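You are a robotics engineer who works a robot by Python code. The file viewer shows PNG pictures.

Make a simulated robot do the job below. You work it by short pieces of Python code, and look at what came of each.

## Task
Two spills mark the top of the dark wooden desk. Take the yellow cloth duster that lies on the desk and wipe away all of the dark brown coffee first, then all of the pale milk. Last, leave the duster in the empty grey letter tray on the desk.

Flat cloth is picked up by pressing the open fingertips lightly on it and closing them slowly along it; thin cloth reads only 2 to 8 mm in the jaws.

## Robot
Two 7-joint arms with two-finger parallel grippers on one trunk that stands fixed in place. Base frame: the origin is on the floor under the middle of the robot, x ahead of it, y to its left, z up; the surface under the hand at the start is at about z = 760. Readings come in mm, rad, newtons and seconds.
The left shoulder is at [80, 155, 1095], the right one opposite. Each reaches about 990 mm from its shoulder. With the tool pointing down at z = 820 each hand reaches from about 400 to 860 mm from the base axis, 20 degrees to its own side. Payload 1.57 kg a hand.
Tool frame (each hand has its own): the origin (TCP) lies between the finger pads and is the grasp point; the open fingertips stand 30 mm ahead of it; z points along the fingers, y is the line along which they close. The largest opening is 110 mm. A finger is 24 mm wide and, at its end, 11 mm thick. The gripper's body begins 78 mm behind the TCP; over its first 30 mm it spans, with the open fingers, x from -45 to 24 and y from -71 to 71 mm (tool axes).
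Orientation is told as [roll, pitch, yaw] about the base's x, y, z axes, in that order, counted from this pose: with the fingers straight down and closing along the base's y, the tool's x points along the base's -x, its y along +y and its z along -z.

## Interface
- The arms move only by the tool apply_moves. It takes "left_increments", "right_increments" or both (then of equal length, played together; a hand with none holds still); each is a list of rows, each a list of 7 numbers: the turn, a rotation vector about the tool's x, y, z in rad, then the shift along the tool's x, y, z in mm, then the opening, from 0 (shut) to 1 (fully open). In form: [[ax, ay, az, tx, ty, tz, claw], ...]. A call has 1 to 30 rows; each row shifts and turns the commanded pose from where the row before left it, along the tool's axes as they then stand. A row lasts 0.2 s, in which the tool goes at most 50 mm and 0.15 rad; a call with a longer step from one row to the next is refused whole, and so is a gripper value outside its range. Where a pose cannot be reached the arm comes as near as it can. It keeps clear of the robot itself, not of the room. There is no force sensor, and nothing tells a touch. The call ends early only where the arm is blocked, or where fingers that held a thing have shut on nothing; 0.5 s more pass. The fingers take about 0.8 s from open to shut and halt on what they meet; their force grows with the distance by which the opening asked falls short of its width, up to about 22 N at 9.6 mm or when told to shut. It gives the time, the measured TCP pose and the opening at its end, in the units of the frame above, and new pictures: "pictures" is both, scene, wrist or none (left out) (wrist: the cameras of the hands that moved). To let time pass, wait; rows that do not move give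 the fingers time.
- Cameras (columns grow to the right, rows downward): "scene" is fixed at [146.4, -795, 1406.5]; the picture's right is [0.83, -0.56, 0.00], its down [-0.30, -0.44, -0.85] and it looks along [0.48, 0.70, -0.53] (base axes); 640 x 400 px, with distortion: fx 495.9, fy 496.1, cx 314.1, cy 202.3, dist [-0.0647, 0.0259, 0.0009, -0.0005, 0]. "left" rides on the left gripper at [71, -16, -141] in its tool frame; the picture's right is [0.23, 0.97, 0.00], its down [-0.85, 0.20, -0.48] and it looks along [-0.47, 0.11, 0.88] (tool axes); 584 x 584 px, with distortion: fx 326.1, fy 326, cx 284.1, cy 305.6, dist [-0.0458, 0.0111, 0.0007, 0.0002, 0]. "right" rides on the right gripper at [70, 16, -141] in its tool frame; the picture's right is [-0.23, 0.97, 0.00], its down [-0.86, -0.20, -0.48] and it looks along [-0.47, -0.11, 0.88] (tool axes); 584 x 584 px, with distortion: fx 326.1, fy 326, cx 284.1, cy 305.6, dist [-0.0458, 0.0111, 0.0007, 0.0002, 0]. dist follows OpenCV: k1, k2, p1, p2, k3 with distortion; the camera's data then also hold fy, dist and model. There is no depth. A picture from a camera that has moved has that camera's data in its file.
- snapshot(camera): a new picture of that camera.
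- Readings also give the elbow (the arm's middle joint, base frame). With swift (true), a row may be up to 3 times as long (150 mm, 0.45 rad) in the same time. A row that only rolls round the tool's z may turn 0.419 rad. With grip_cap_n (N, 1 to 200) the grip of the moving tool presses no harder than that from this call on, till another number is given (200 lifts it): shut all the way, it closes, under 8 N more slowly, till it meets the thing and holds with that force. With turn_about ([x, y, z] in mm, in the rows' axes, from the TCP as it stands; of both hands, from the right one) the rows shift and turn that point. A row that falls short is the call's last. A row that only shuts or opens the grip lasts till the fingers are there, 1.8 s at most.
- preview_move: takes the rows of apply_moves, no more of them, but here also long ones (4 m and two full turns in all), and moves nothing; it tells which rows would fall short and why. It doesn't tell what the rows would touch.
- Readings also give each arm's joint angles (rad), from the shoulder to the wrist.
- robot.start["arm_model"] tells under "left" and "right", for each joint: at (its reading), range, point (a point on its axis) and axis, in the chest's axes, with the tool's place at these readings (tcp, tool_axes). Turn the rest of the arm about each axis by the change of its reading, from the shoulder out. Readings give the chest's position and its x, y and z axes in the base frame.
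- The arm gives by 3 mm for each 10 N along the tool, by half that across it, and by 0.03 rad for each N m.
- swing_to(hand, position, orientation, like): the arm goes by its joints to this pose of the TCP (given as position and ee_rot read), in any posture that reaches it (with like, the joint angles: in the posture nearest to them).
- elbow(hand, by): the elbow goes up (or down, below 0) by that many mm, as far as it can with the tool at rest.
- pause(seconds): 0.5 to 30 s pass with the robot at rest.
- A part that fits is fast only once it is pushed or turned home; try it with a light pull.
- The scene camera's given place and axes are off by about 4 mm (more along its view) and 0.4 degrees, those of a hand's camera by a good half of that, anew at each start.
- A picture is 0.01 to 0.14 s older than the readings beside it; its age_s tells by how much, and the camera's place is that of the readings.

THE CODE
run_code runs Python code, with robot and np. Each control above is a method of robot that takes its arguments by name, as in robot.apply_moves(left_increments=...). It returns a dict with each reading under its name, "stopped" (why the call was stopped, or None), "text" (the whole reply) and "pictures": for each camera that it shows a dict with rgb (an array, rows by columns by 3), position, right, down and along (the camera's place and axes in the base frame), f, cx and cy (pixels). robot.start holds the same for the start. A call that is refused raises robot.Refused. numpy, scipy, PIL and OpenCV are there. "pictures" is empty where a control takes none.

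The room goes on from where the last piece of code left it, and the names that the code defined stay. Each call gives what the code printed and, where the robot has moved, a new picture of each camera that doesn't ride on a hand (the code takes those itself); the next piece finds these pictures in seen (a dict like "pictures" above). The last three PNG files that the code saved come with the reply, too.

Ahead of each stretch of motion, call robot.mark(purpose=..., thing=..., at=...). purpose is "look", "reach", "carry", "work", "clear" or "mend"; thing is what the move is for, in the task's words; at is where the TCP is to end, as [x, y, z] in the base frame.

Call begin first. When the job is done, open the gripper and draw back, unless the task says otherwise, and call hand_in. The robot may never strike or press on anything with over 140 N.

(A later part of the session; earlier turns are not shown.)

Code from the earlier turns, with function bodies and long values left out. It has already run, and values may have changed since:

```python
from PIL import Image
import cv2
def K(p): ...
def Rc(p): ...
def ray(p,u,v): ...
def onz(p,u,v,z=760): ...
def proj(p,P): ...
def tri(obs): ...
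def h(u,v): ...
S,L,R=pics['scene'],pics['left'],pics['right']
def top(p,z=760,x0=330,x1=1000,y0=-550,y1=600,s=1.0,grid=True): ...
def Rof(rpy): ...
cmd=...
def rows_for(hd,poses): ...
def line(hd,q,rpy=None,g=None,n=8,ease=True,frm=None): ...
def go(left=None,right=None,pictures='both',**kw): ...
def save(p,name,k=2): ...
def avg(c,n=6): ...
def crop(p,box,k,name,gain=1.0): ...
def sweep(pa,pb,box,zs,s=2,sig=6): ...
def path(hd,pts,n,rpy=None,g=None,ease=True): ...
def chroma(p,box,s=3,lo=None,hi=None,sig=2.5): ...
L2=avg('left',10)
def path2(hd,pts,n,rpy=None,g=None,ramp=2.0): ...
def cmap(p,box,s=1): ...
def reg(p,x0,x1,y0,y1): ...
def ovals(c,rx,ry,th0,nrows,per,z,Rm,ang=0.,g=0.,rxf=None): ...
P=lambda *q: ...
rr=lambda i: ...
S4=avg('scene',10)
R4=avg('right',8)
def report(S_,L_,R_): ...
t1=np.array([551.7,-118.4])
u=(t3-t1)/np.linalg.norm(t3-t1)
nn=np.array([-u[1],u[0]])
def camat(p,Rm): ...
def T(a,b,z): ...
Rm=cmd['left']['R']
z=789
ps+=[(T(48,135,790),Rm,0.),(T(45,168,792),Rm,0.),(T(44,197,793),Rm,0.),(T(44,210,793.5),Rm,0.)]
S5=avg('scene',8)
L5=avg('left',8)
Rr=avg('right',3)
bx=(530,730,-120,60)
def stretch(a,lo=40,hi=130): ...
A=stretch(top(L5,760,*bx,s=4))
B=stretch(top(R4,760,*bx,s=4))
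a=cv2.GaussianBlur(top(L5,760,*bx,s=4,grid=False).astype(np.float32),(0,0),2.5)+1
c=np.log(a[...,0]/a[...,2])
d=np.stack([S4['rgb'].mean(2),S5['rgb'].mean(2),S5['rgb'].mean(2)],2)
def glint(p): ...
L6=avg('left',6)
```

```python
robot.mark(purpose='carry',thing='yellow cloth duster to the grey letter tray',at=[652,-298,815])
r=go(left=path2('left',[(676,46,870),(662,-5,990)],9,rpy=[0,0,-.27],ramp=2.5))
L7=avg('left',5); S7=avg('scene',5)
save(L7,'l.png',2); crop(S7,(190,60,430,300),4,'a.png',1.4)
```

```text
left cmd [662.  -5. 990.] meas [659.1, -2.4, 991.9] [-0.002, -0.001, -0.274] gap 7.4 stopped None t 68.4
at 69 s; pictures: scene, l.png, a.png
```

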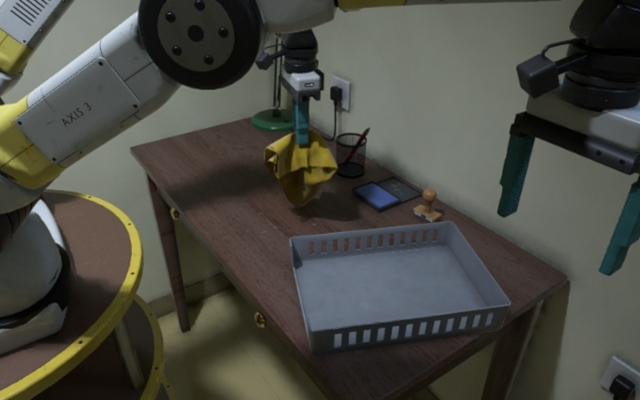

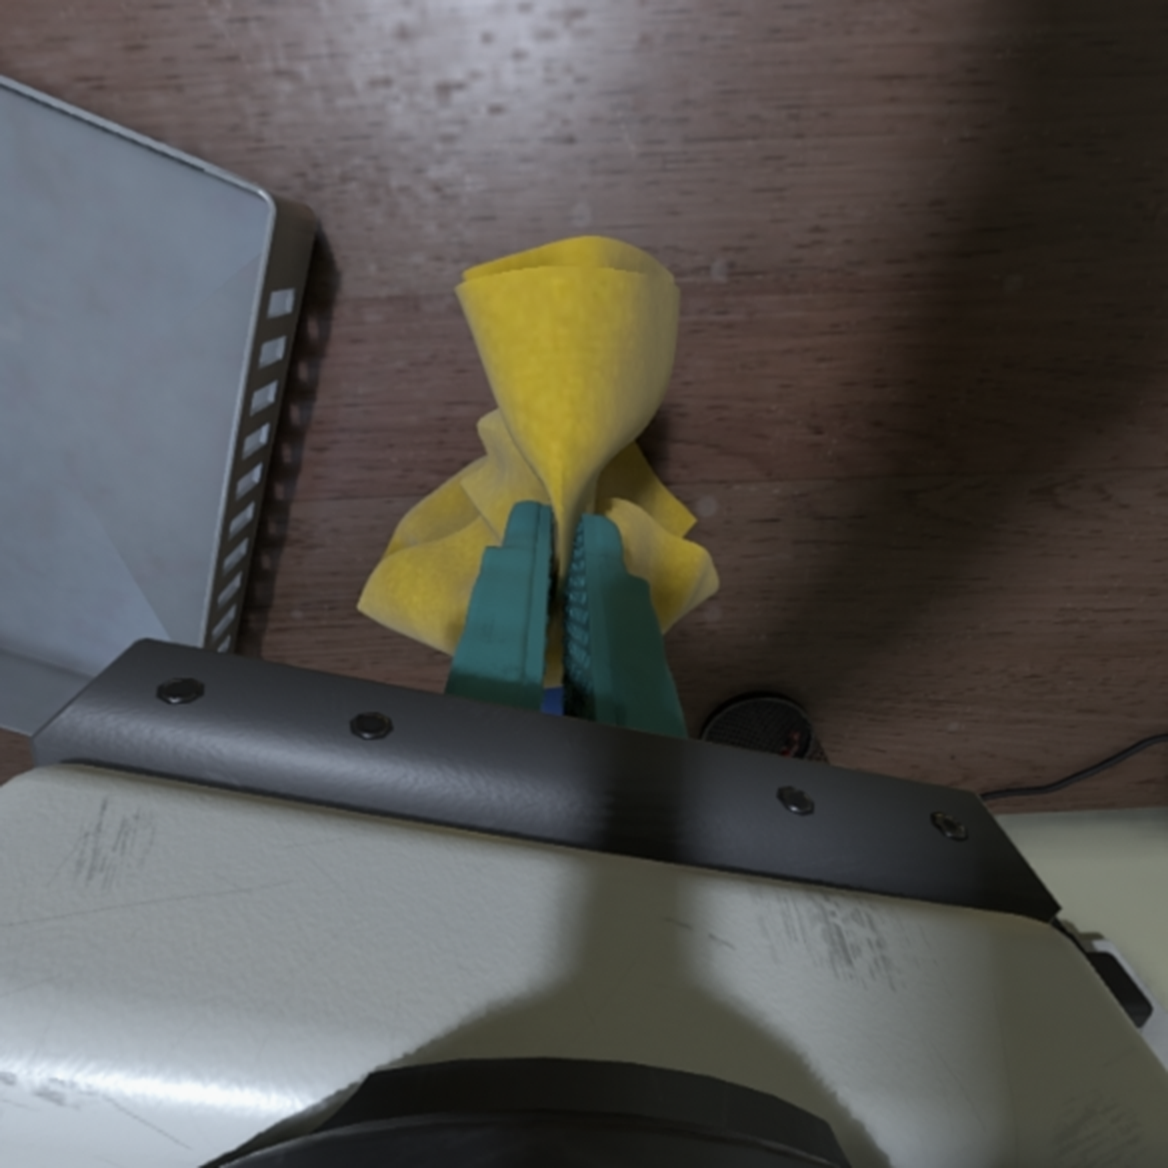

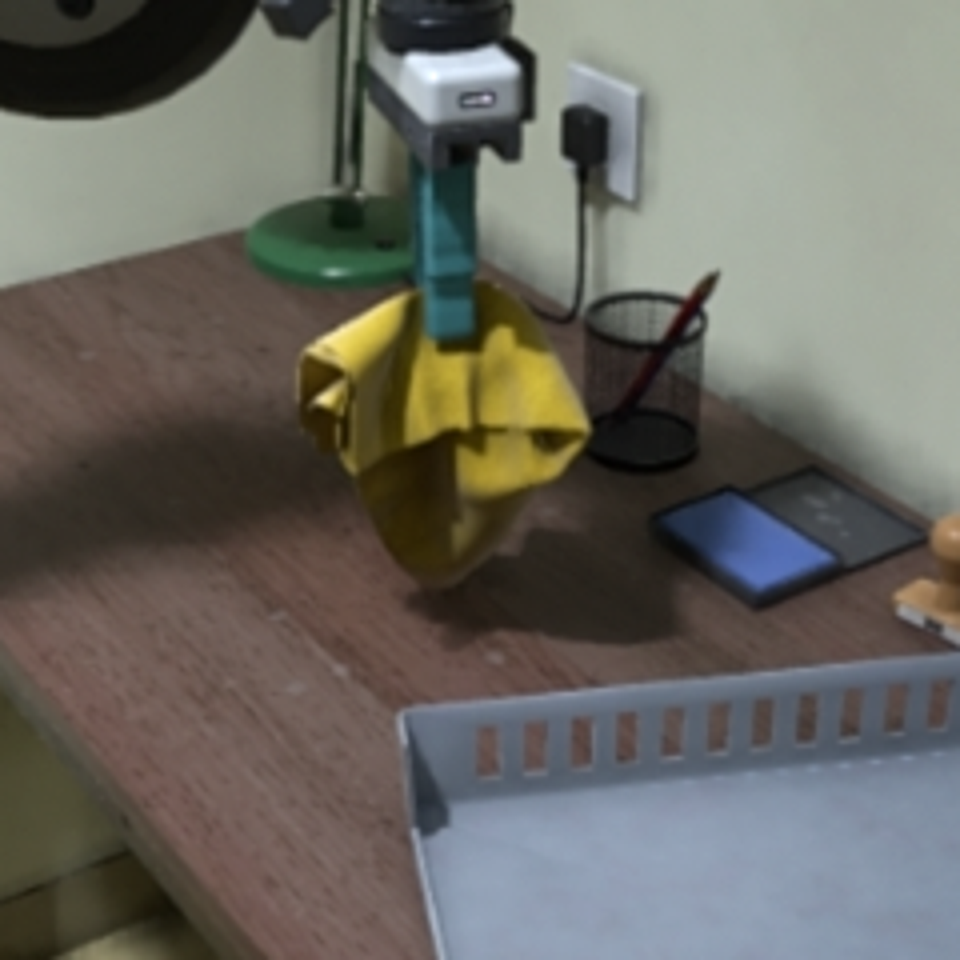

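```python
for z in (770,780,790,800,810): print(z,proj(S7,[659,-2,z]).round(1),proj(S7,[675,25,z]).round(1))
print('lowest px',190+435/4,60+588/4)
Image.fromarray(stretch(top(L7,760,460,820,-200,300,s=3),20,130)).save('a.png')
Image.fromarray(stretch(top(S7,760,440,820,-200,300,s=2.5),20,130)).save('b.png')
pts=[(650,-70,1048),(634,-160,1066),(620,-245,1058),(618,-284,1010),(636,-292,930),(662,-304,828)]
pl=path2('left',pts,22,rpy=[0,0,-.43],ramp=3)
print(robot.preview_move(left_increments=rows_for('left',pl))['text'])
```

```text
770 [[303.8 217.7]] [[303.2 210.2]]
780 [[303.8 214.1]] [[303.1 206.7]]
790 [[303.7 210.4]] [[303.1 203. ]]
800 [[303.7 206.7]] [[303.  199.4]]
810 [[303.6 203. ]] [[303.  195.7]]
lowest px 298.75 207.0
every row is in reach
at 69 s; pictures: scene, a.png, b.png
```

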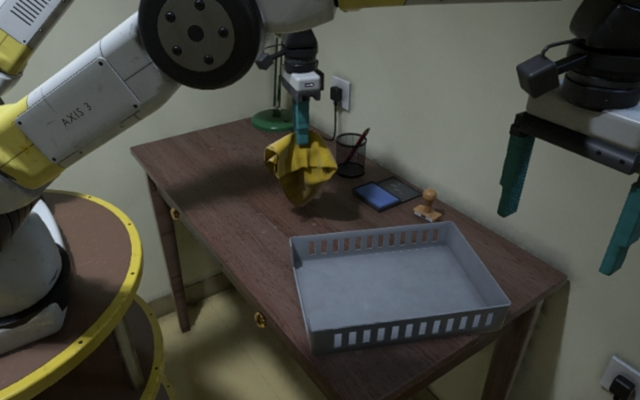

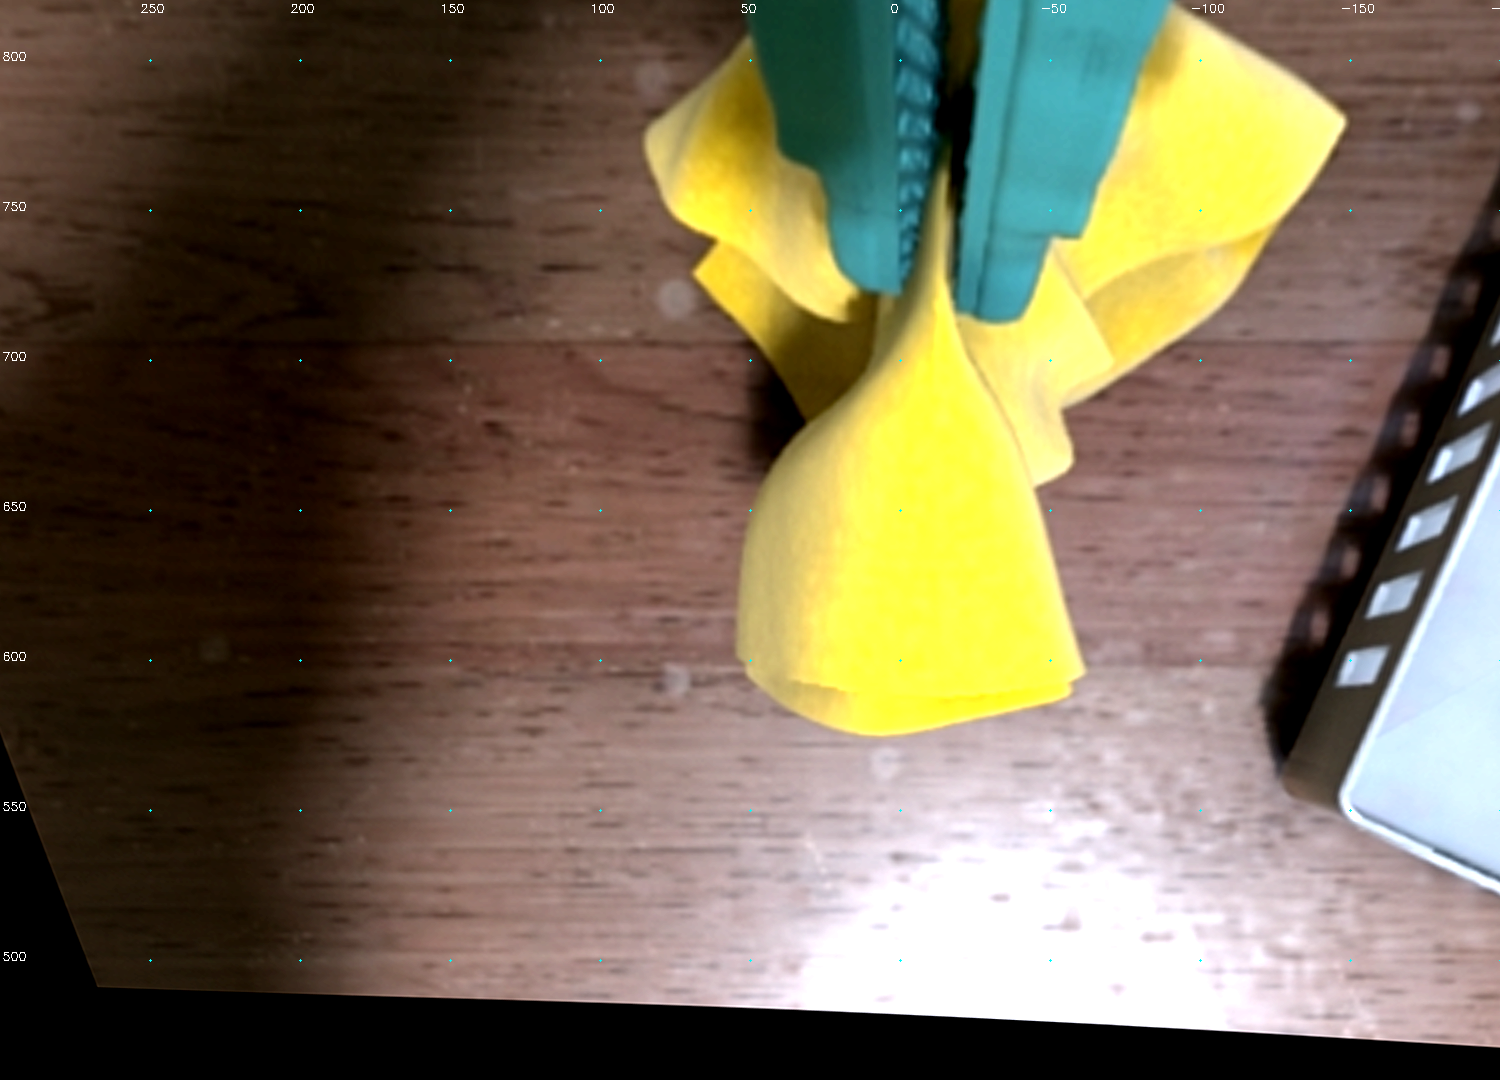

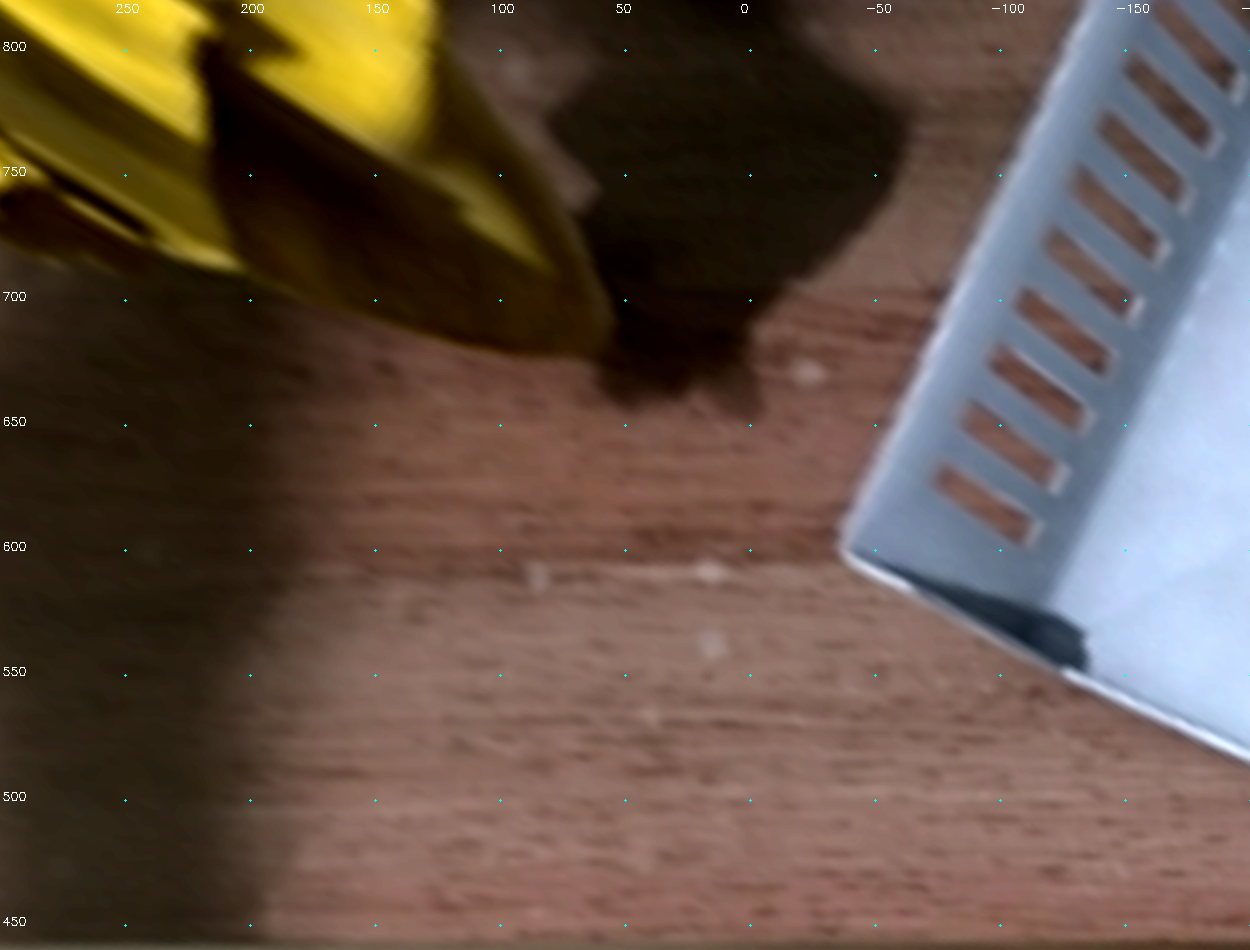

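```python
pts=[(650,-70,1048),(634,-160,1066),(620,-250,1056),(618,-292,1005),(636,-300,925),(660,-307,825)]
pl=path2('left',pts,20,rpy=[0,0,-.43],ramp=3)
pv=robot.preview_move(left_increments=rows_for('left',pl))['text']; print(pv)
if 'every row' in pv:
    robot.mark(purpose='carry',thing='yellow cloth duster to the grey letter tray',at=[660,-307,825])
    r=go(left=pl)
    save(r['pictures']['left'],'l.png',1.5); crop(avg('scene',3),(270,150,540,370),4,'a.png',1.4); crop(avg('right',2),(340,0,584,330),3,'r.png',1.4)
```

```text
every row is in reach
left cmd [ 660. -307.  825.] meas [658.0, -306.1, 823.9] [-0.004, -0.002, -0.428] gap 7.3 stopped None t 74.0
at 74 s; pictures: scene, l.png, a.png, r.png
```

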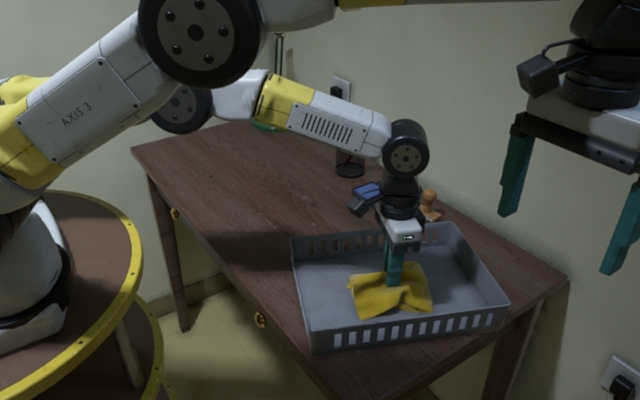

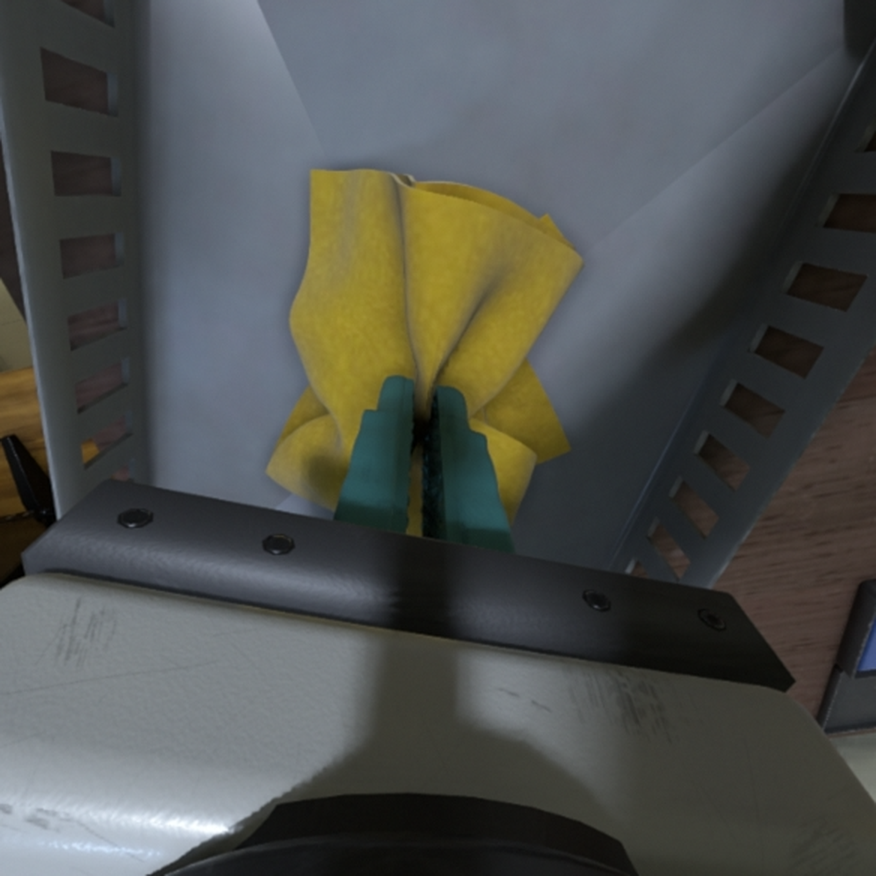

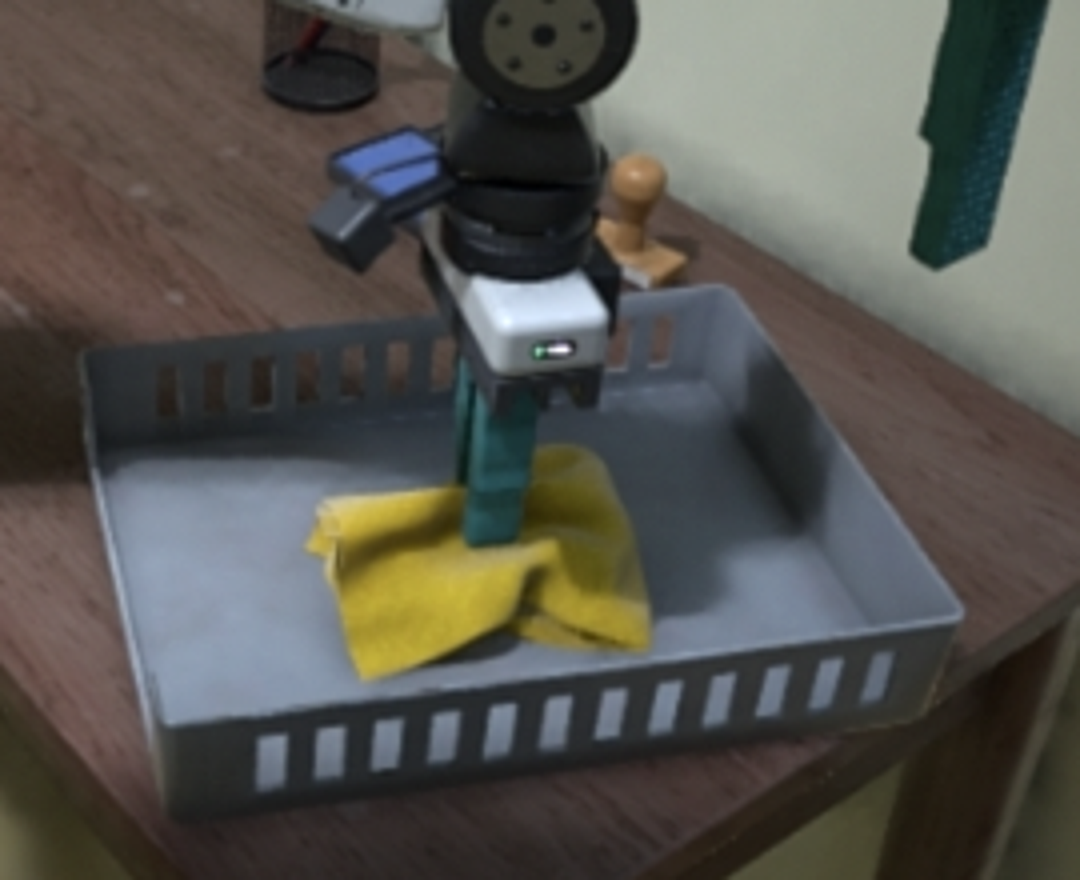

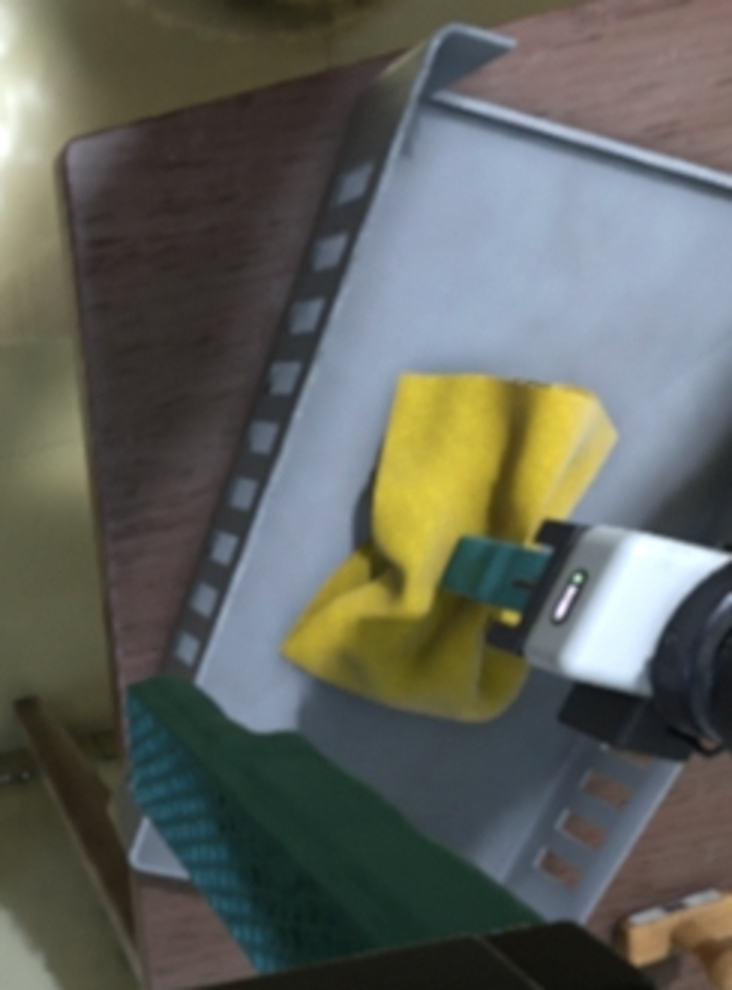

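```python
robot.mark(purpose='clear',thing='yellow cloth duster',at=[615,-130,1030])
Rm=cmd['left']['R']; p0=cmd['left']['p'].copy()
op=[(p0,Rm,.25),(p0+[0,0,1],Rm,.45),(p0+[0,0,4],Rm,.6)]
up=path2('left',[(655,-300,910),(615,-130,1030)],10,ramp=2.5)
up=[(p+np.array([0,0,4*(1-(i+1)/10)]),Q,min(1,.6+.1*(i+1))) for i,(p,Q,g) in enumerate(up)]
r=go(left=op+up)
L8=avg('left',5); S8=avg('scene',5)
save(L8,'l.png',2); save(S8,'s.png',2)
Image.fromarray(stretch(top(L8,760,460,820,-250,250,s=3),20,130)).save('a.png')
```

```text
left cmd [ 615. -130. 1030.] meas [612.7, -125.6, 1030.5] [-0.001, 0.002, -0.429] gap 110.1 stopped None t 78.4
at 78 s; pictures: scene, l.png, s.png, a.png
```

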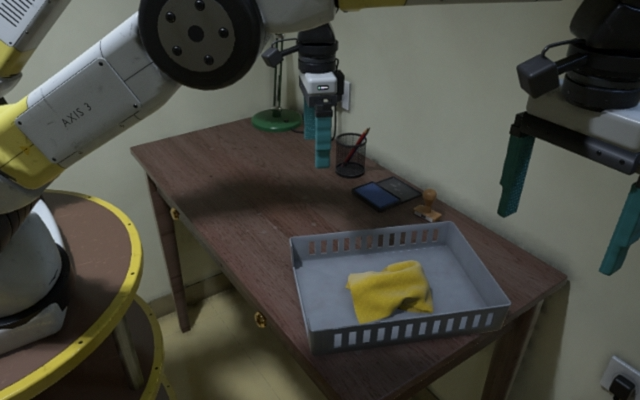

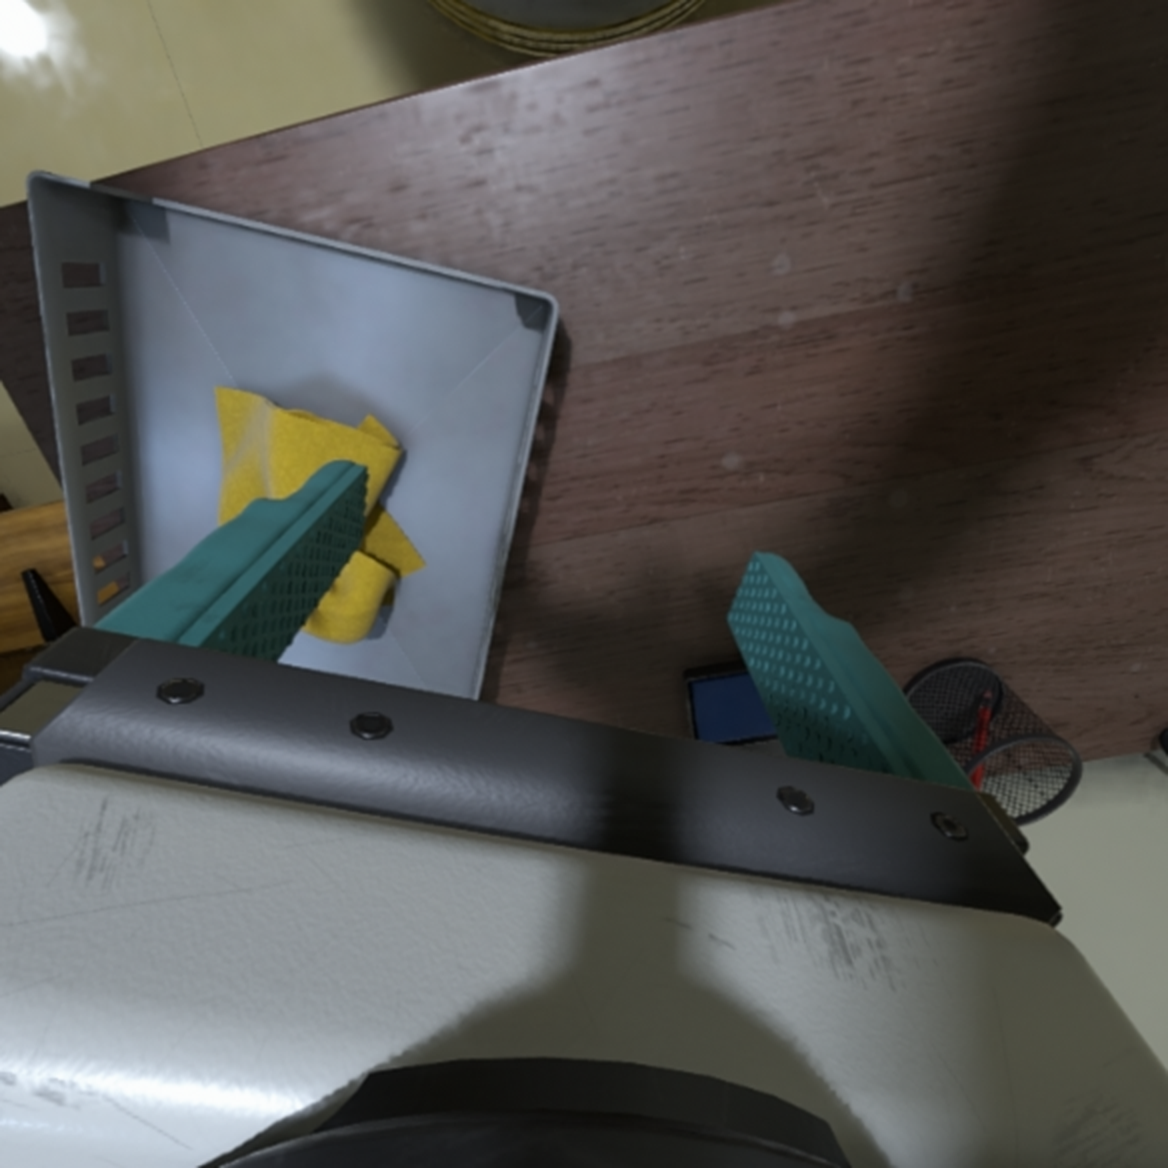

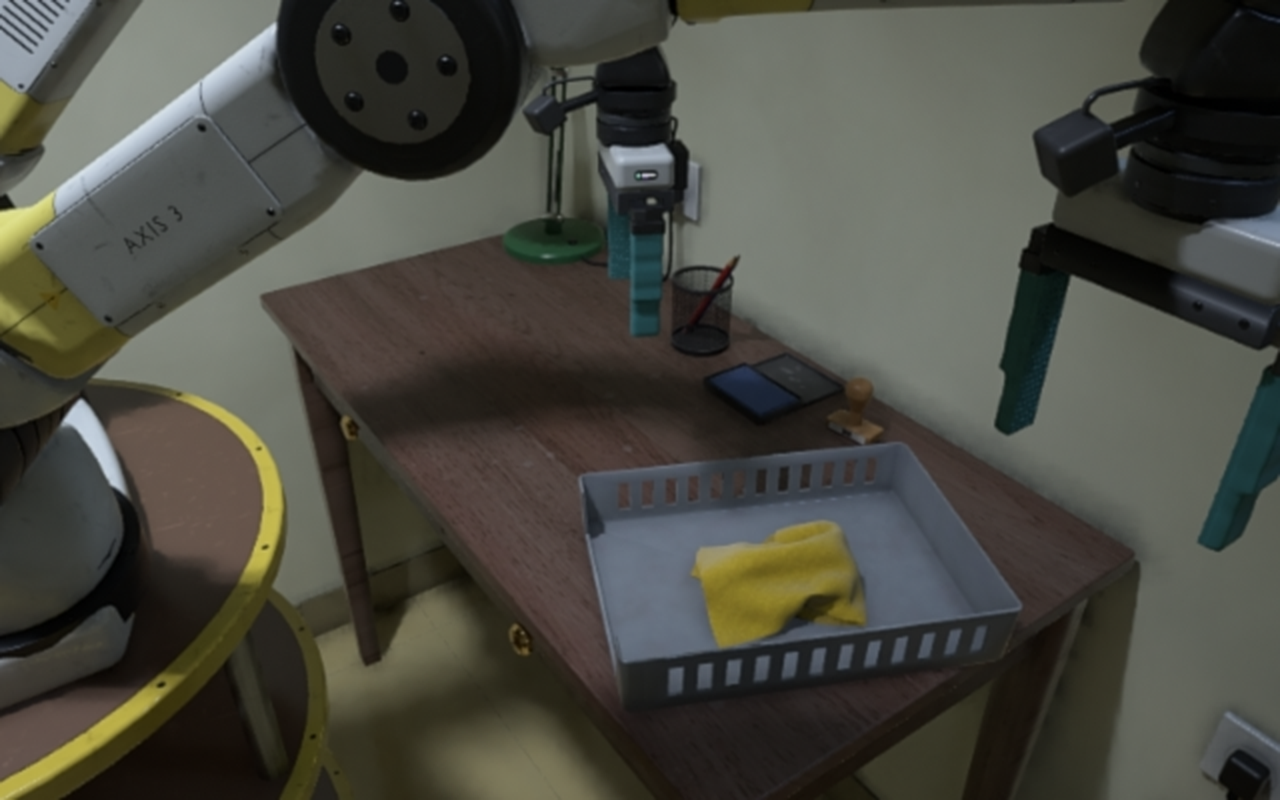

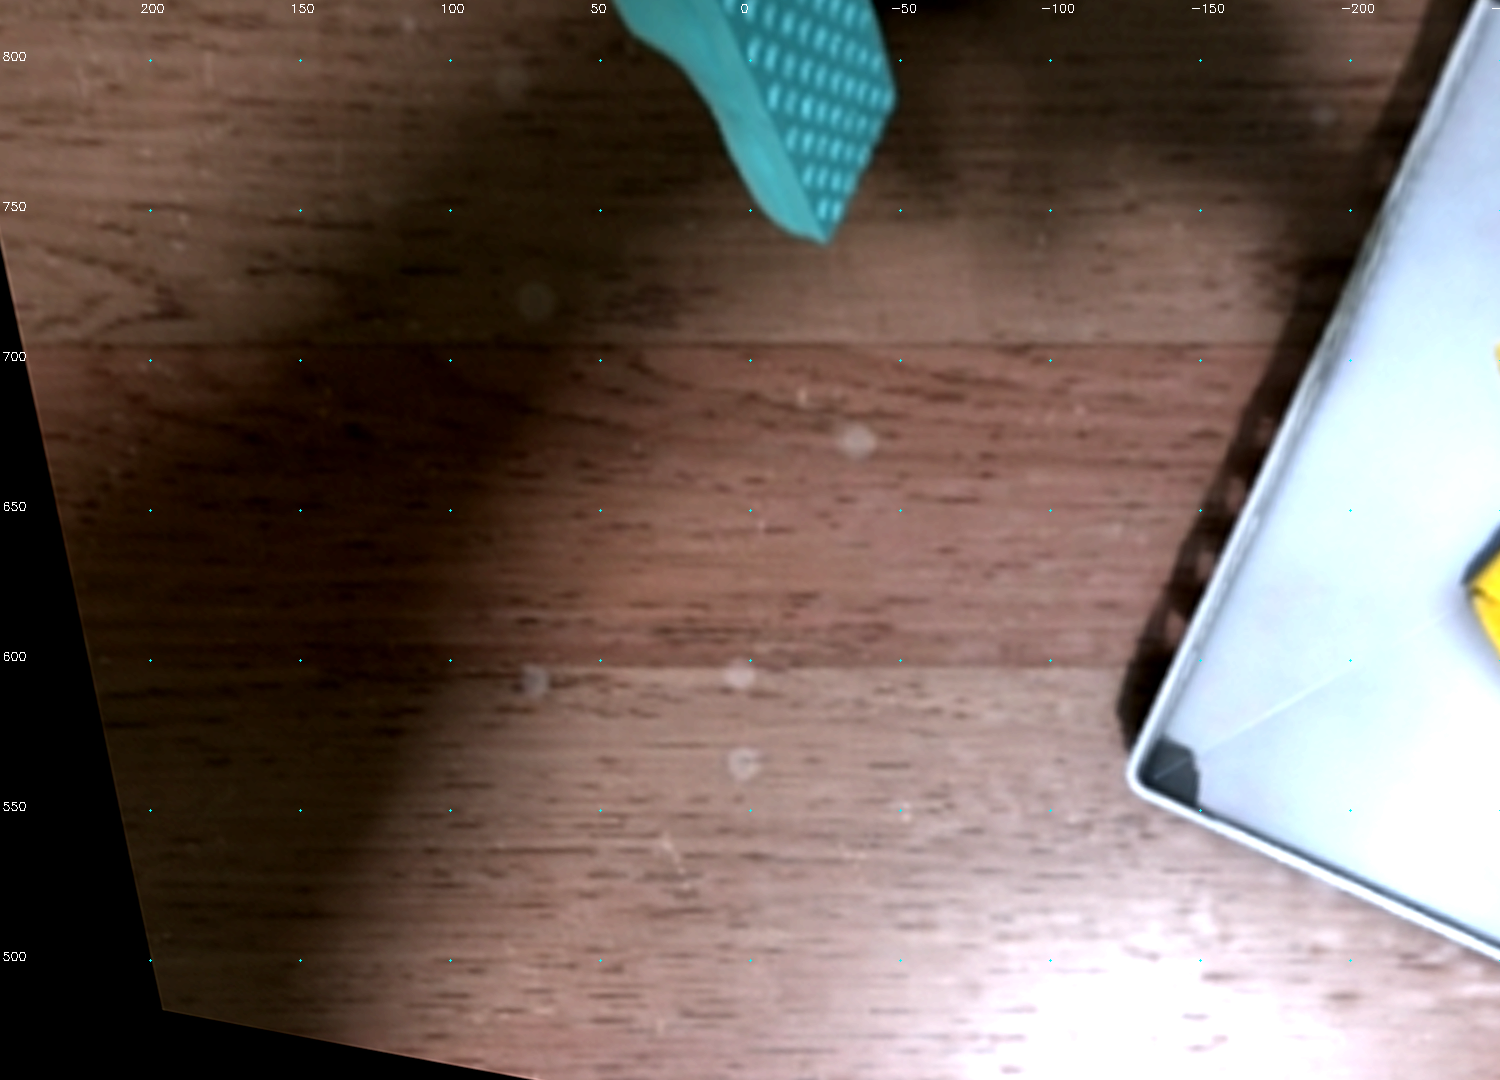

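Request:
hand_in()

```text
Handed in.
```

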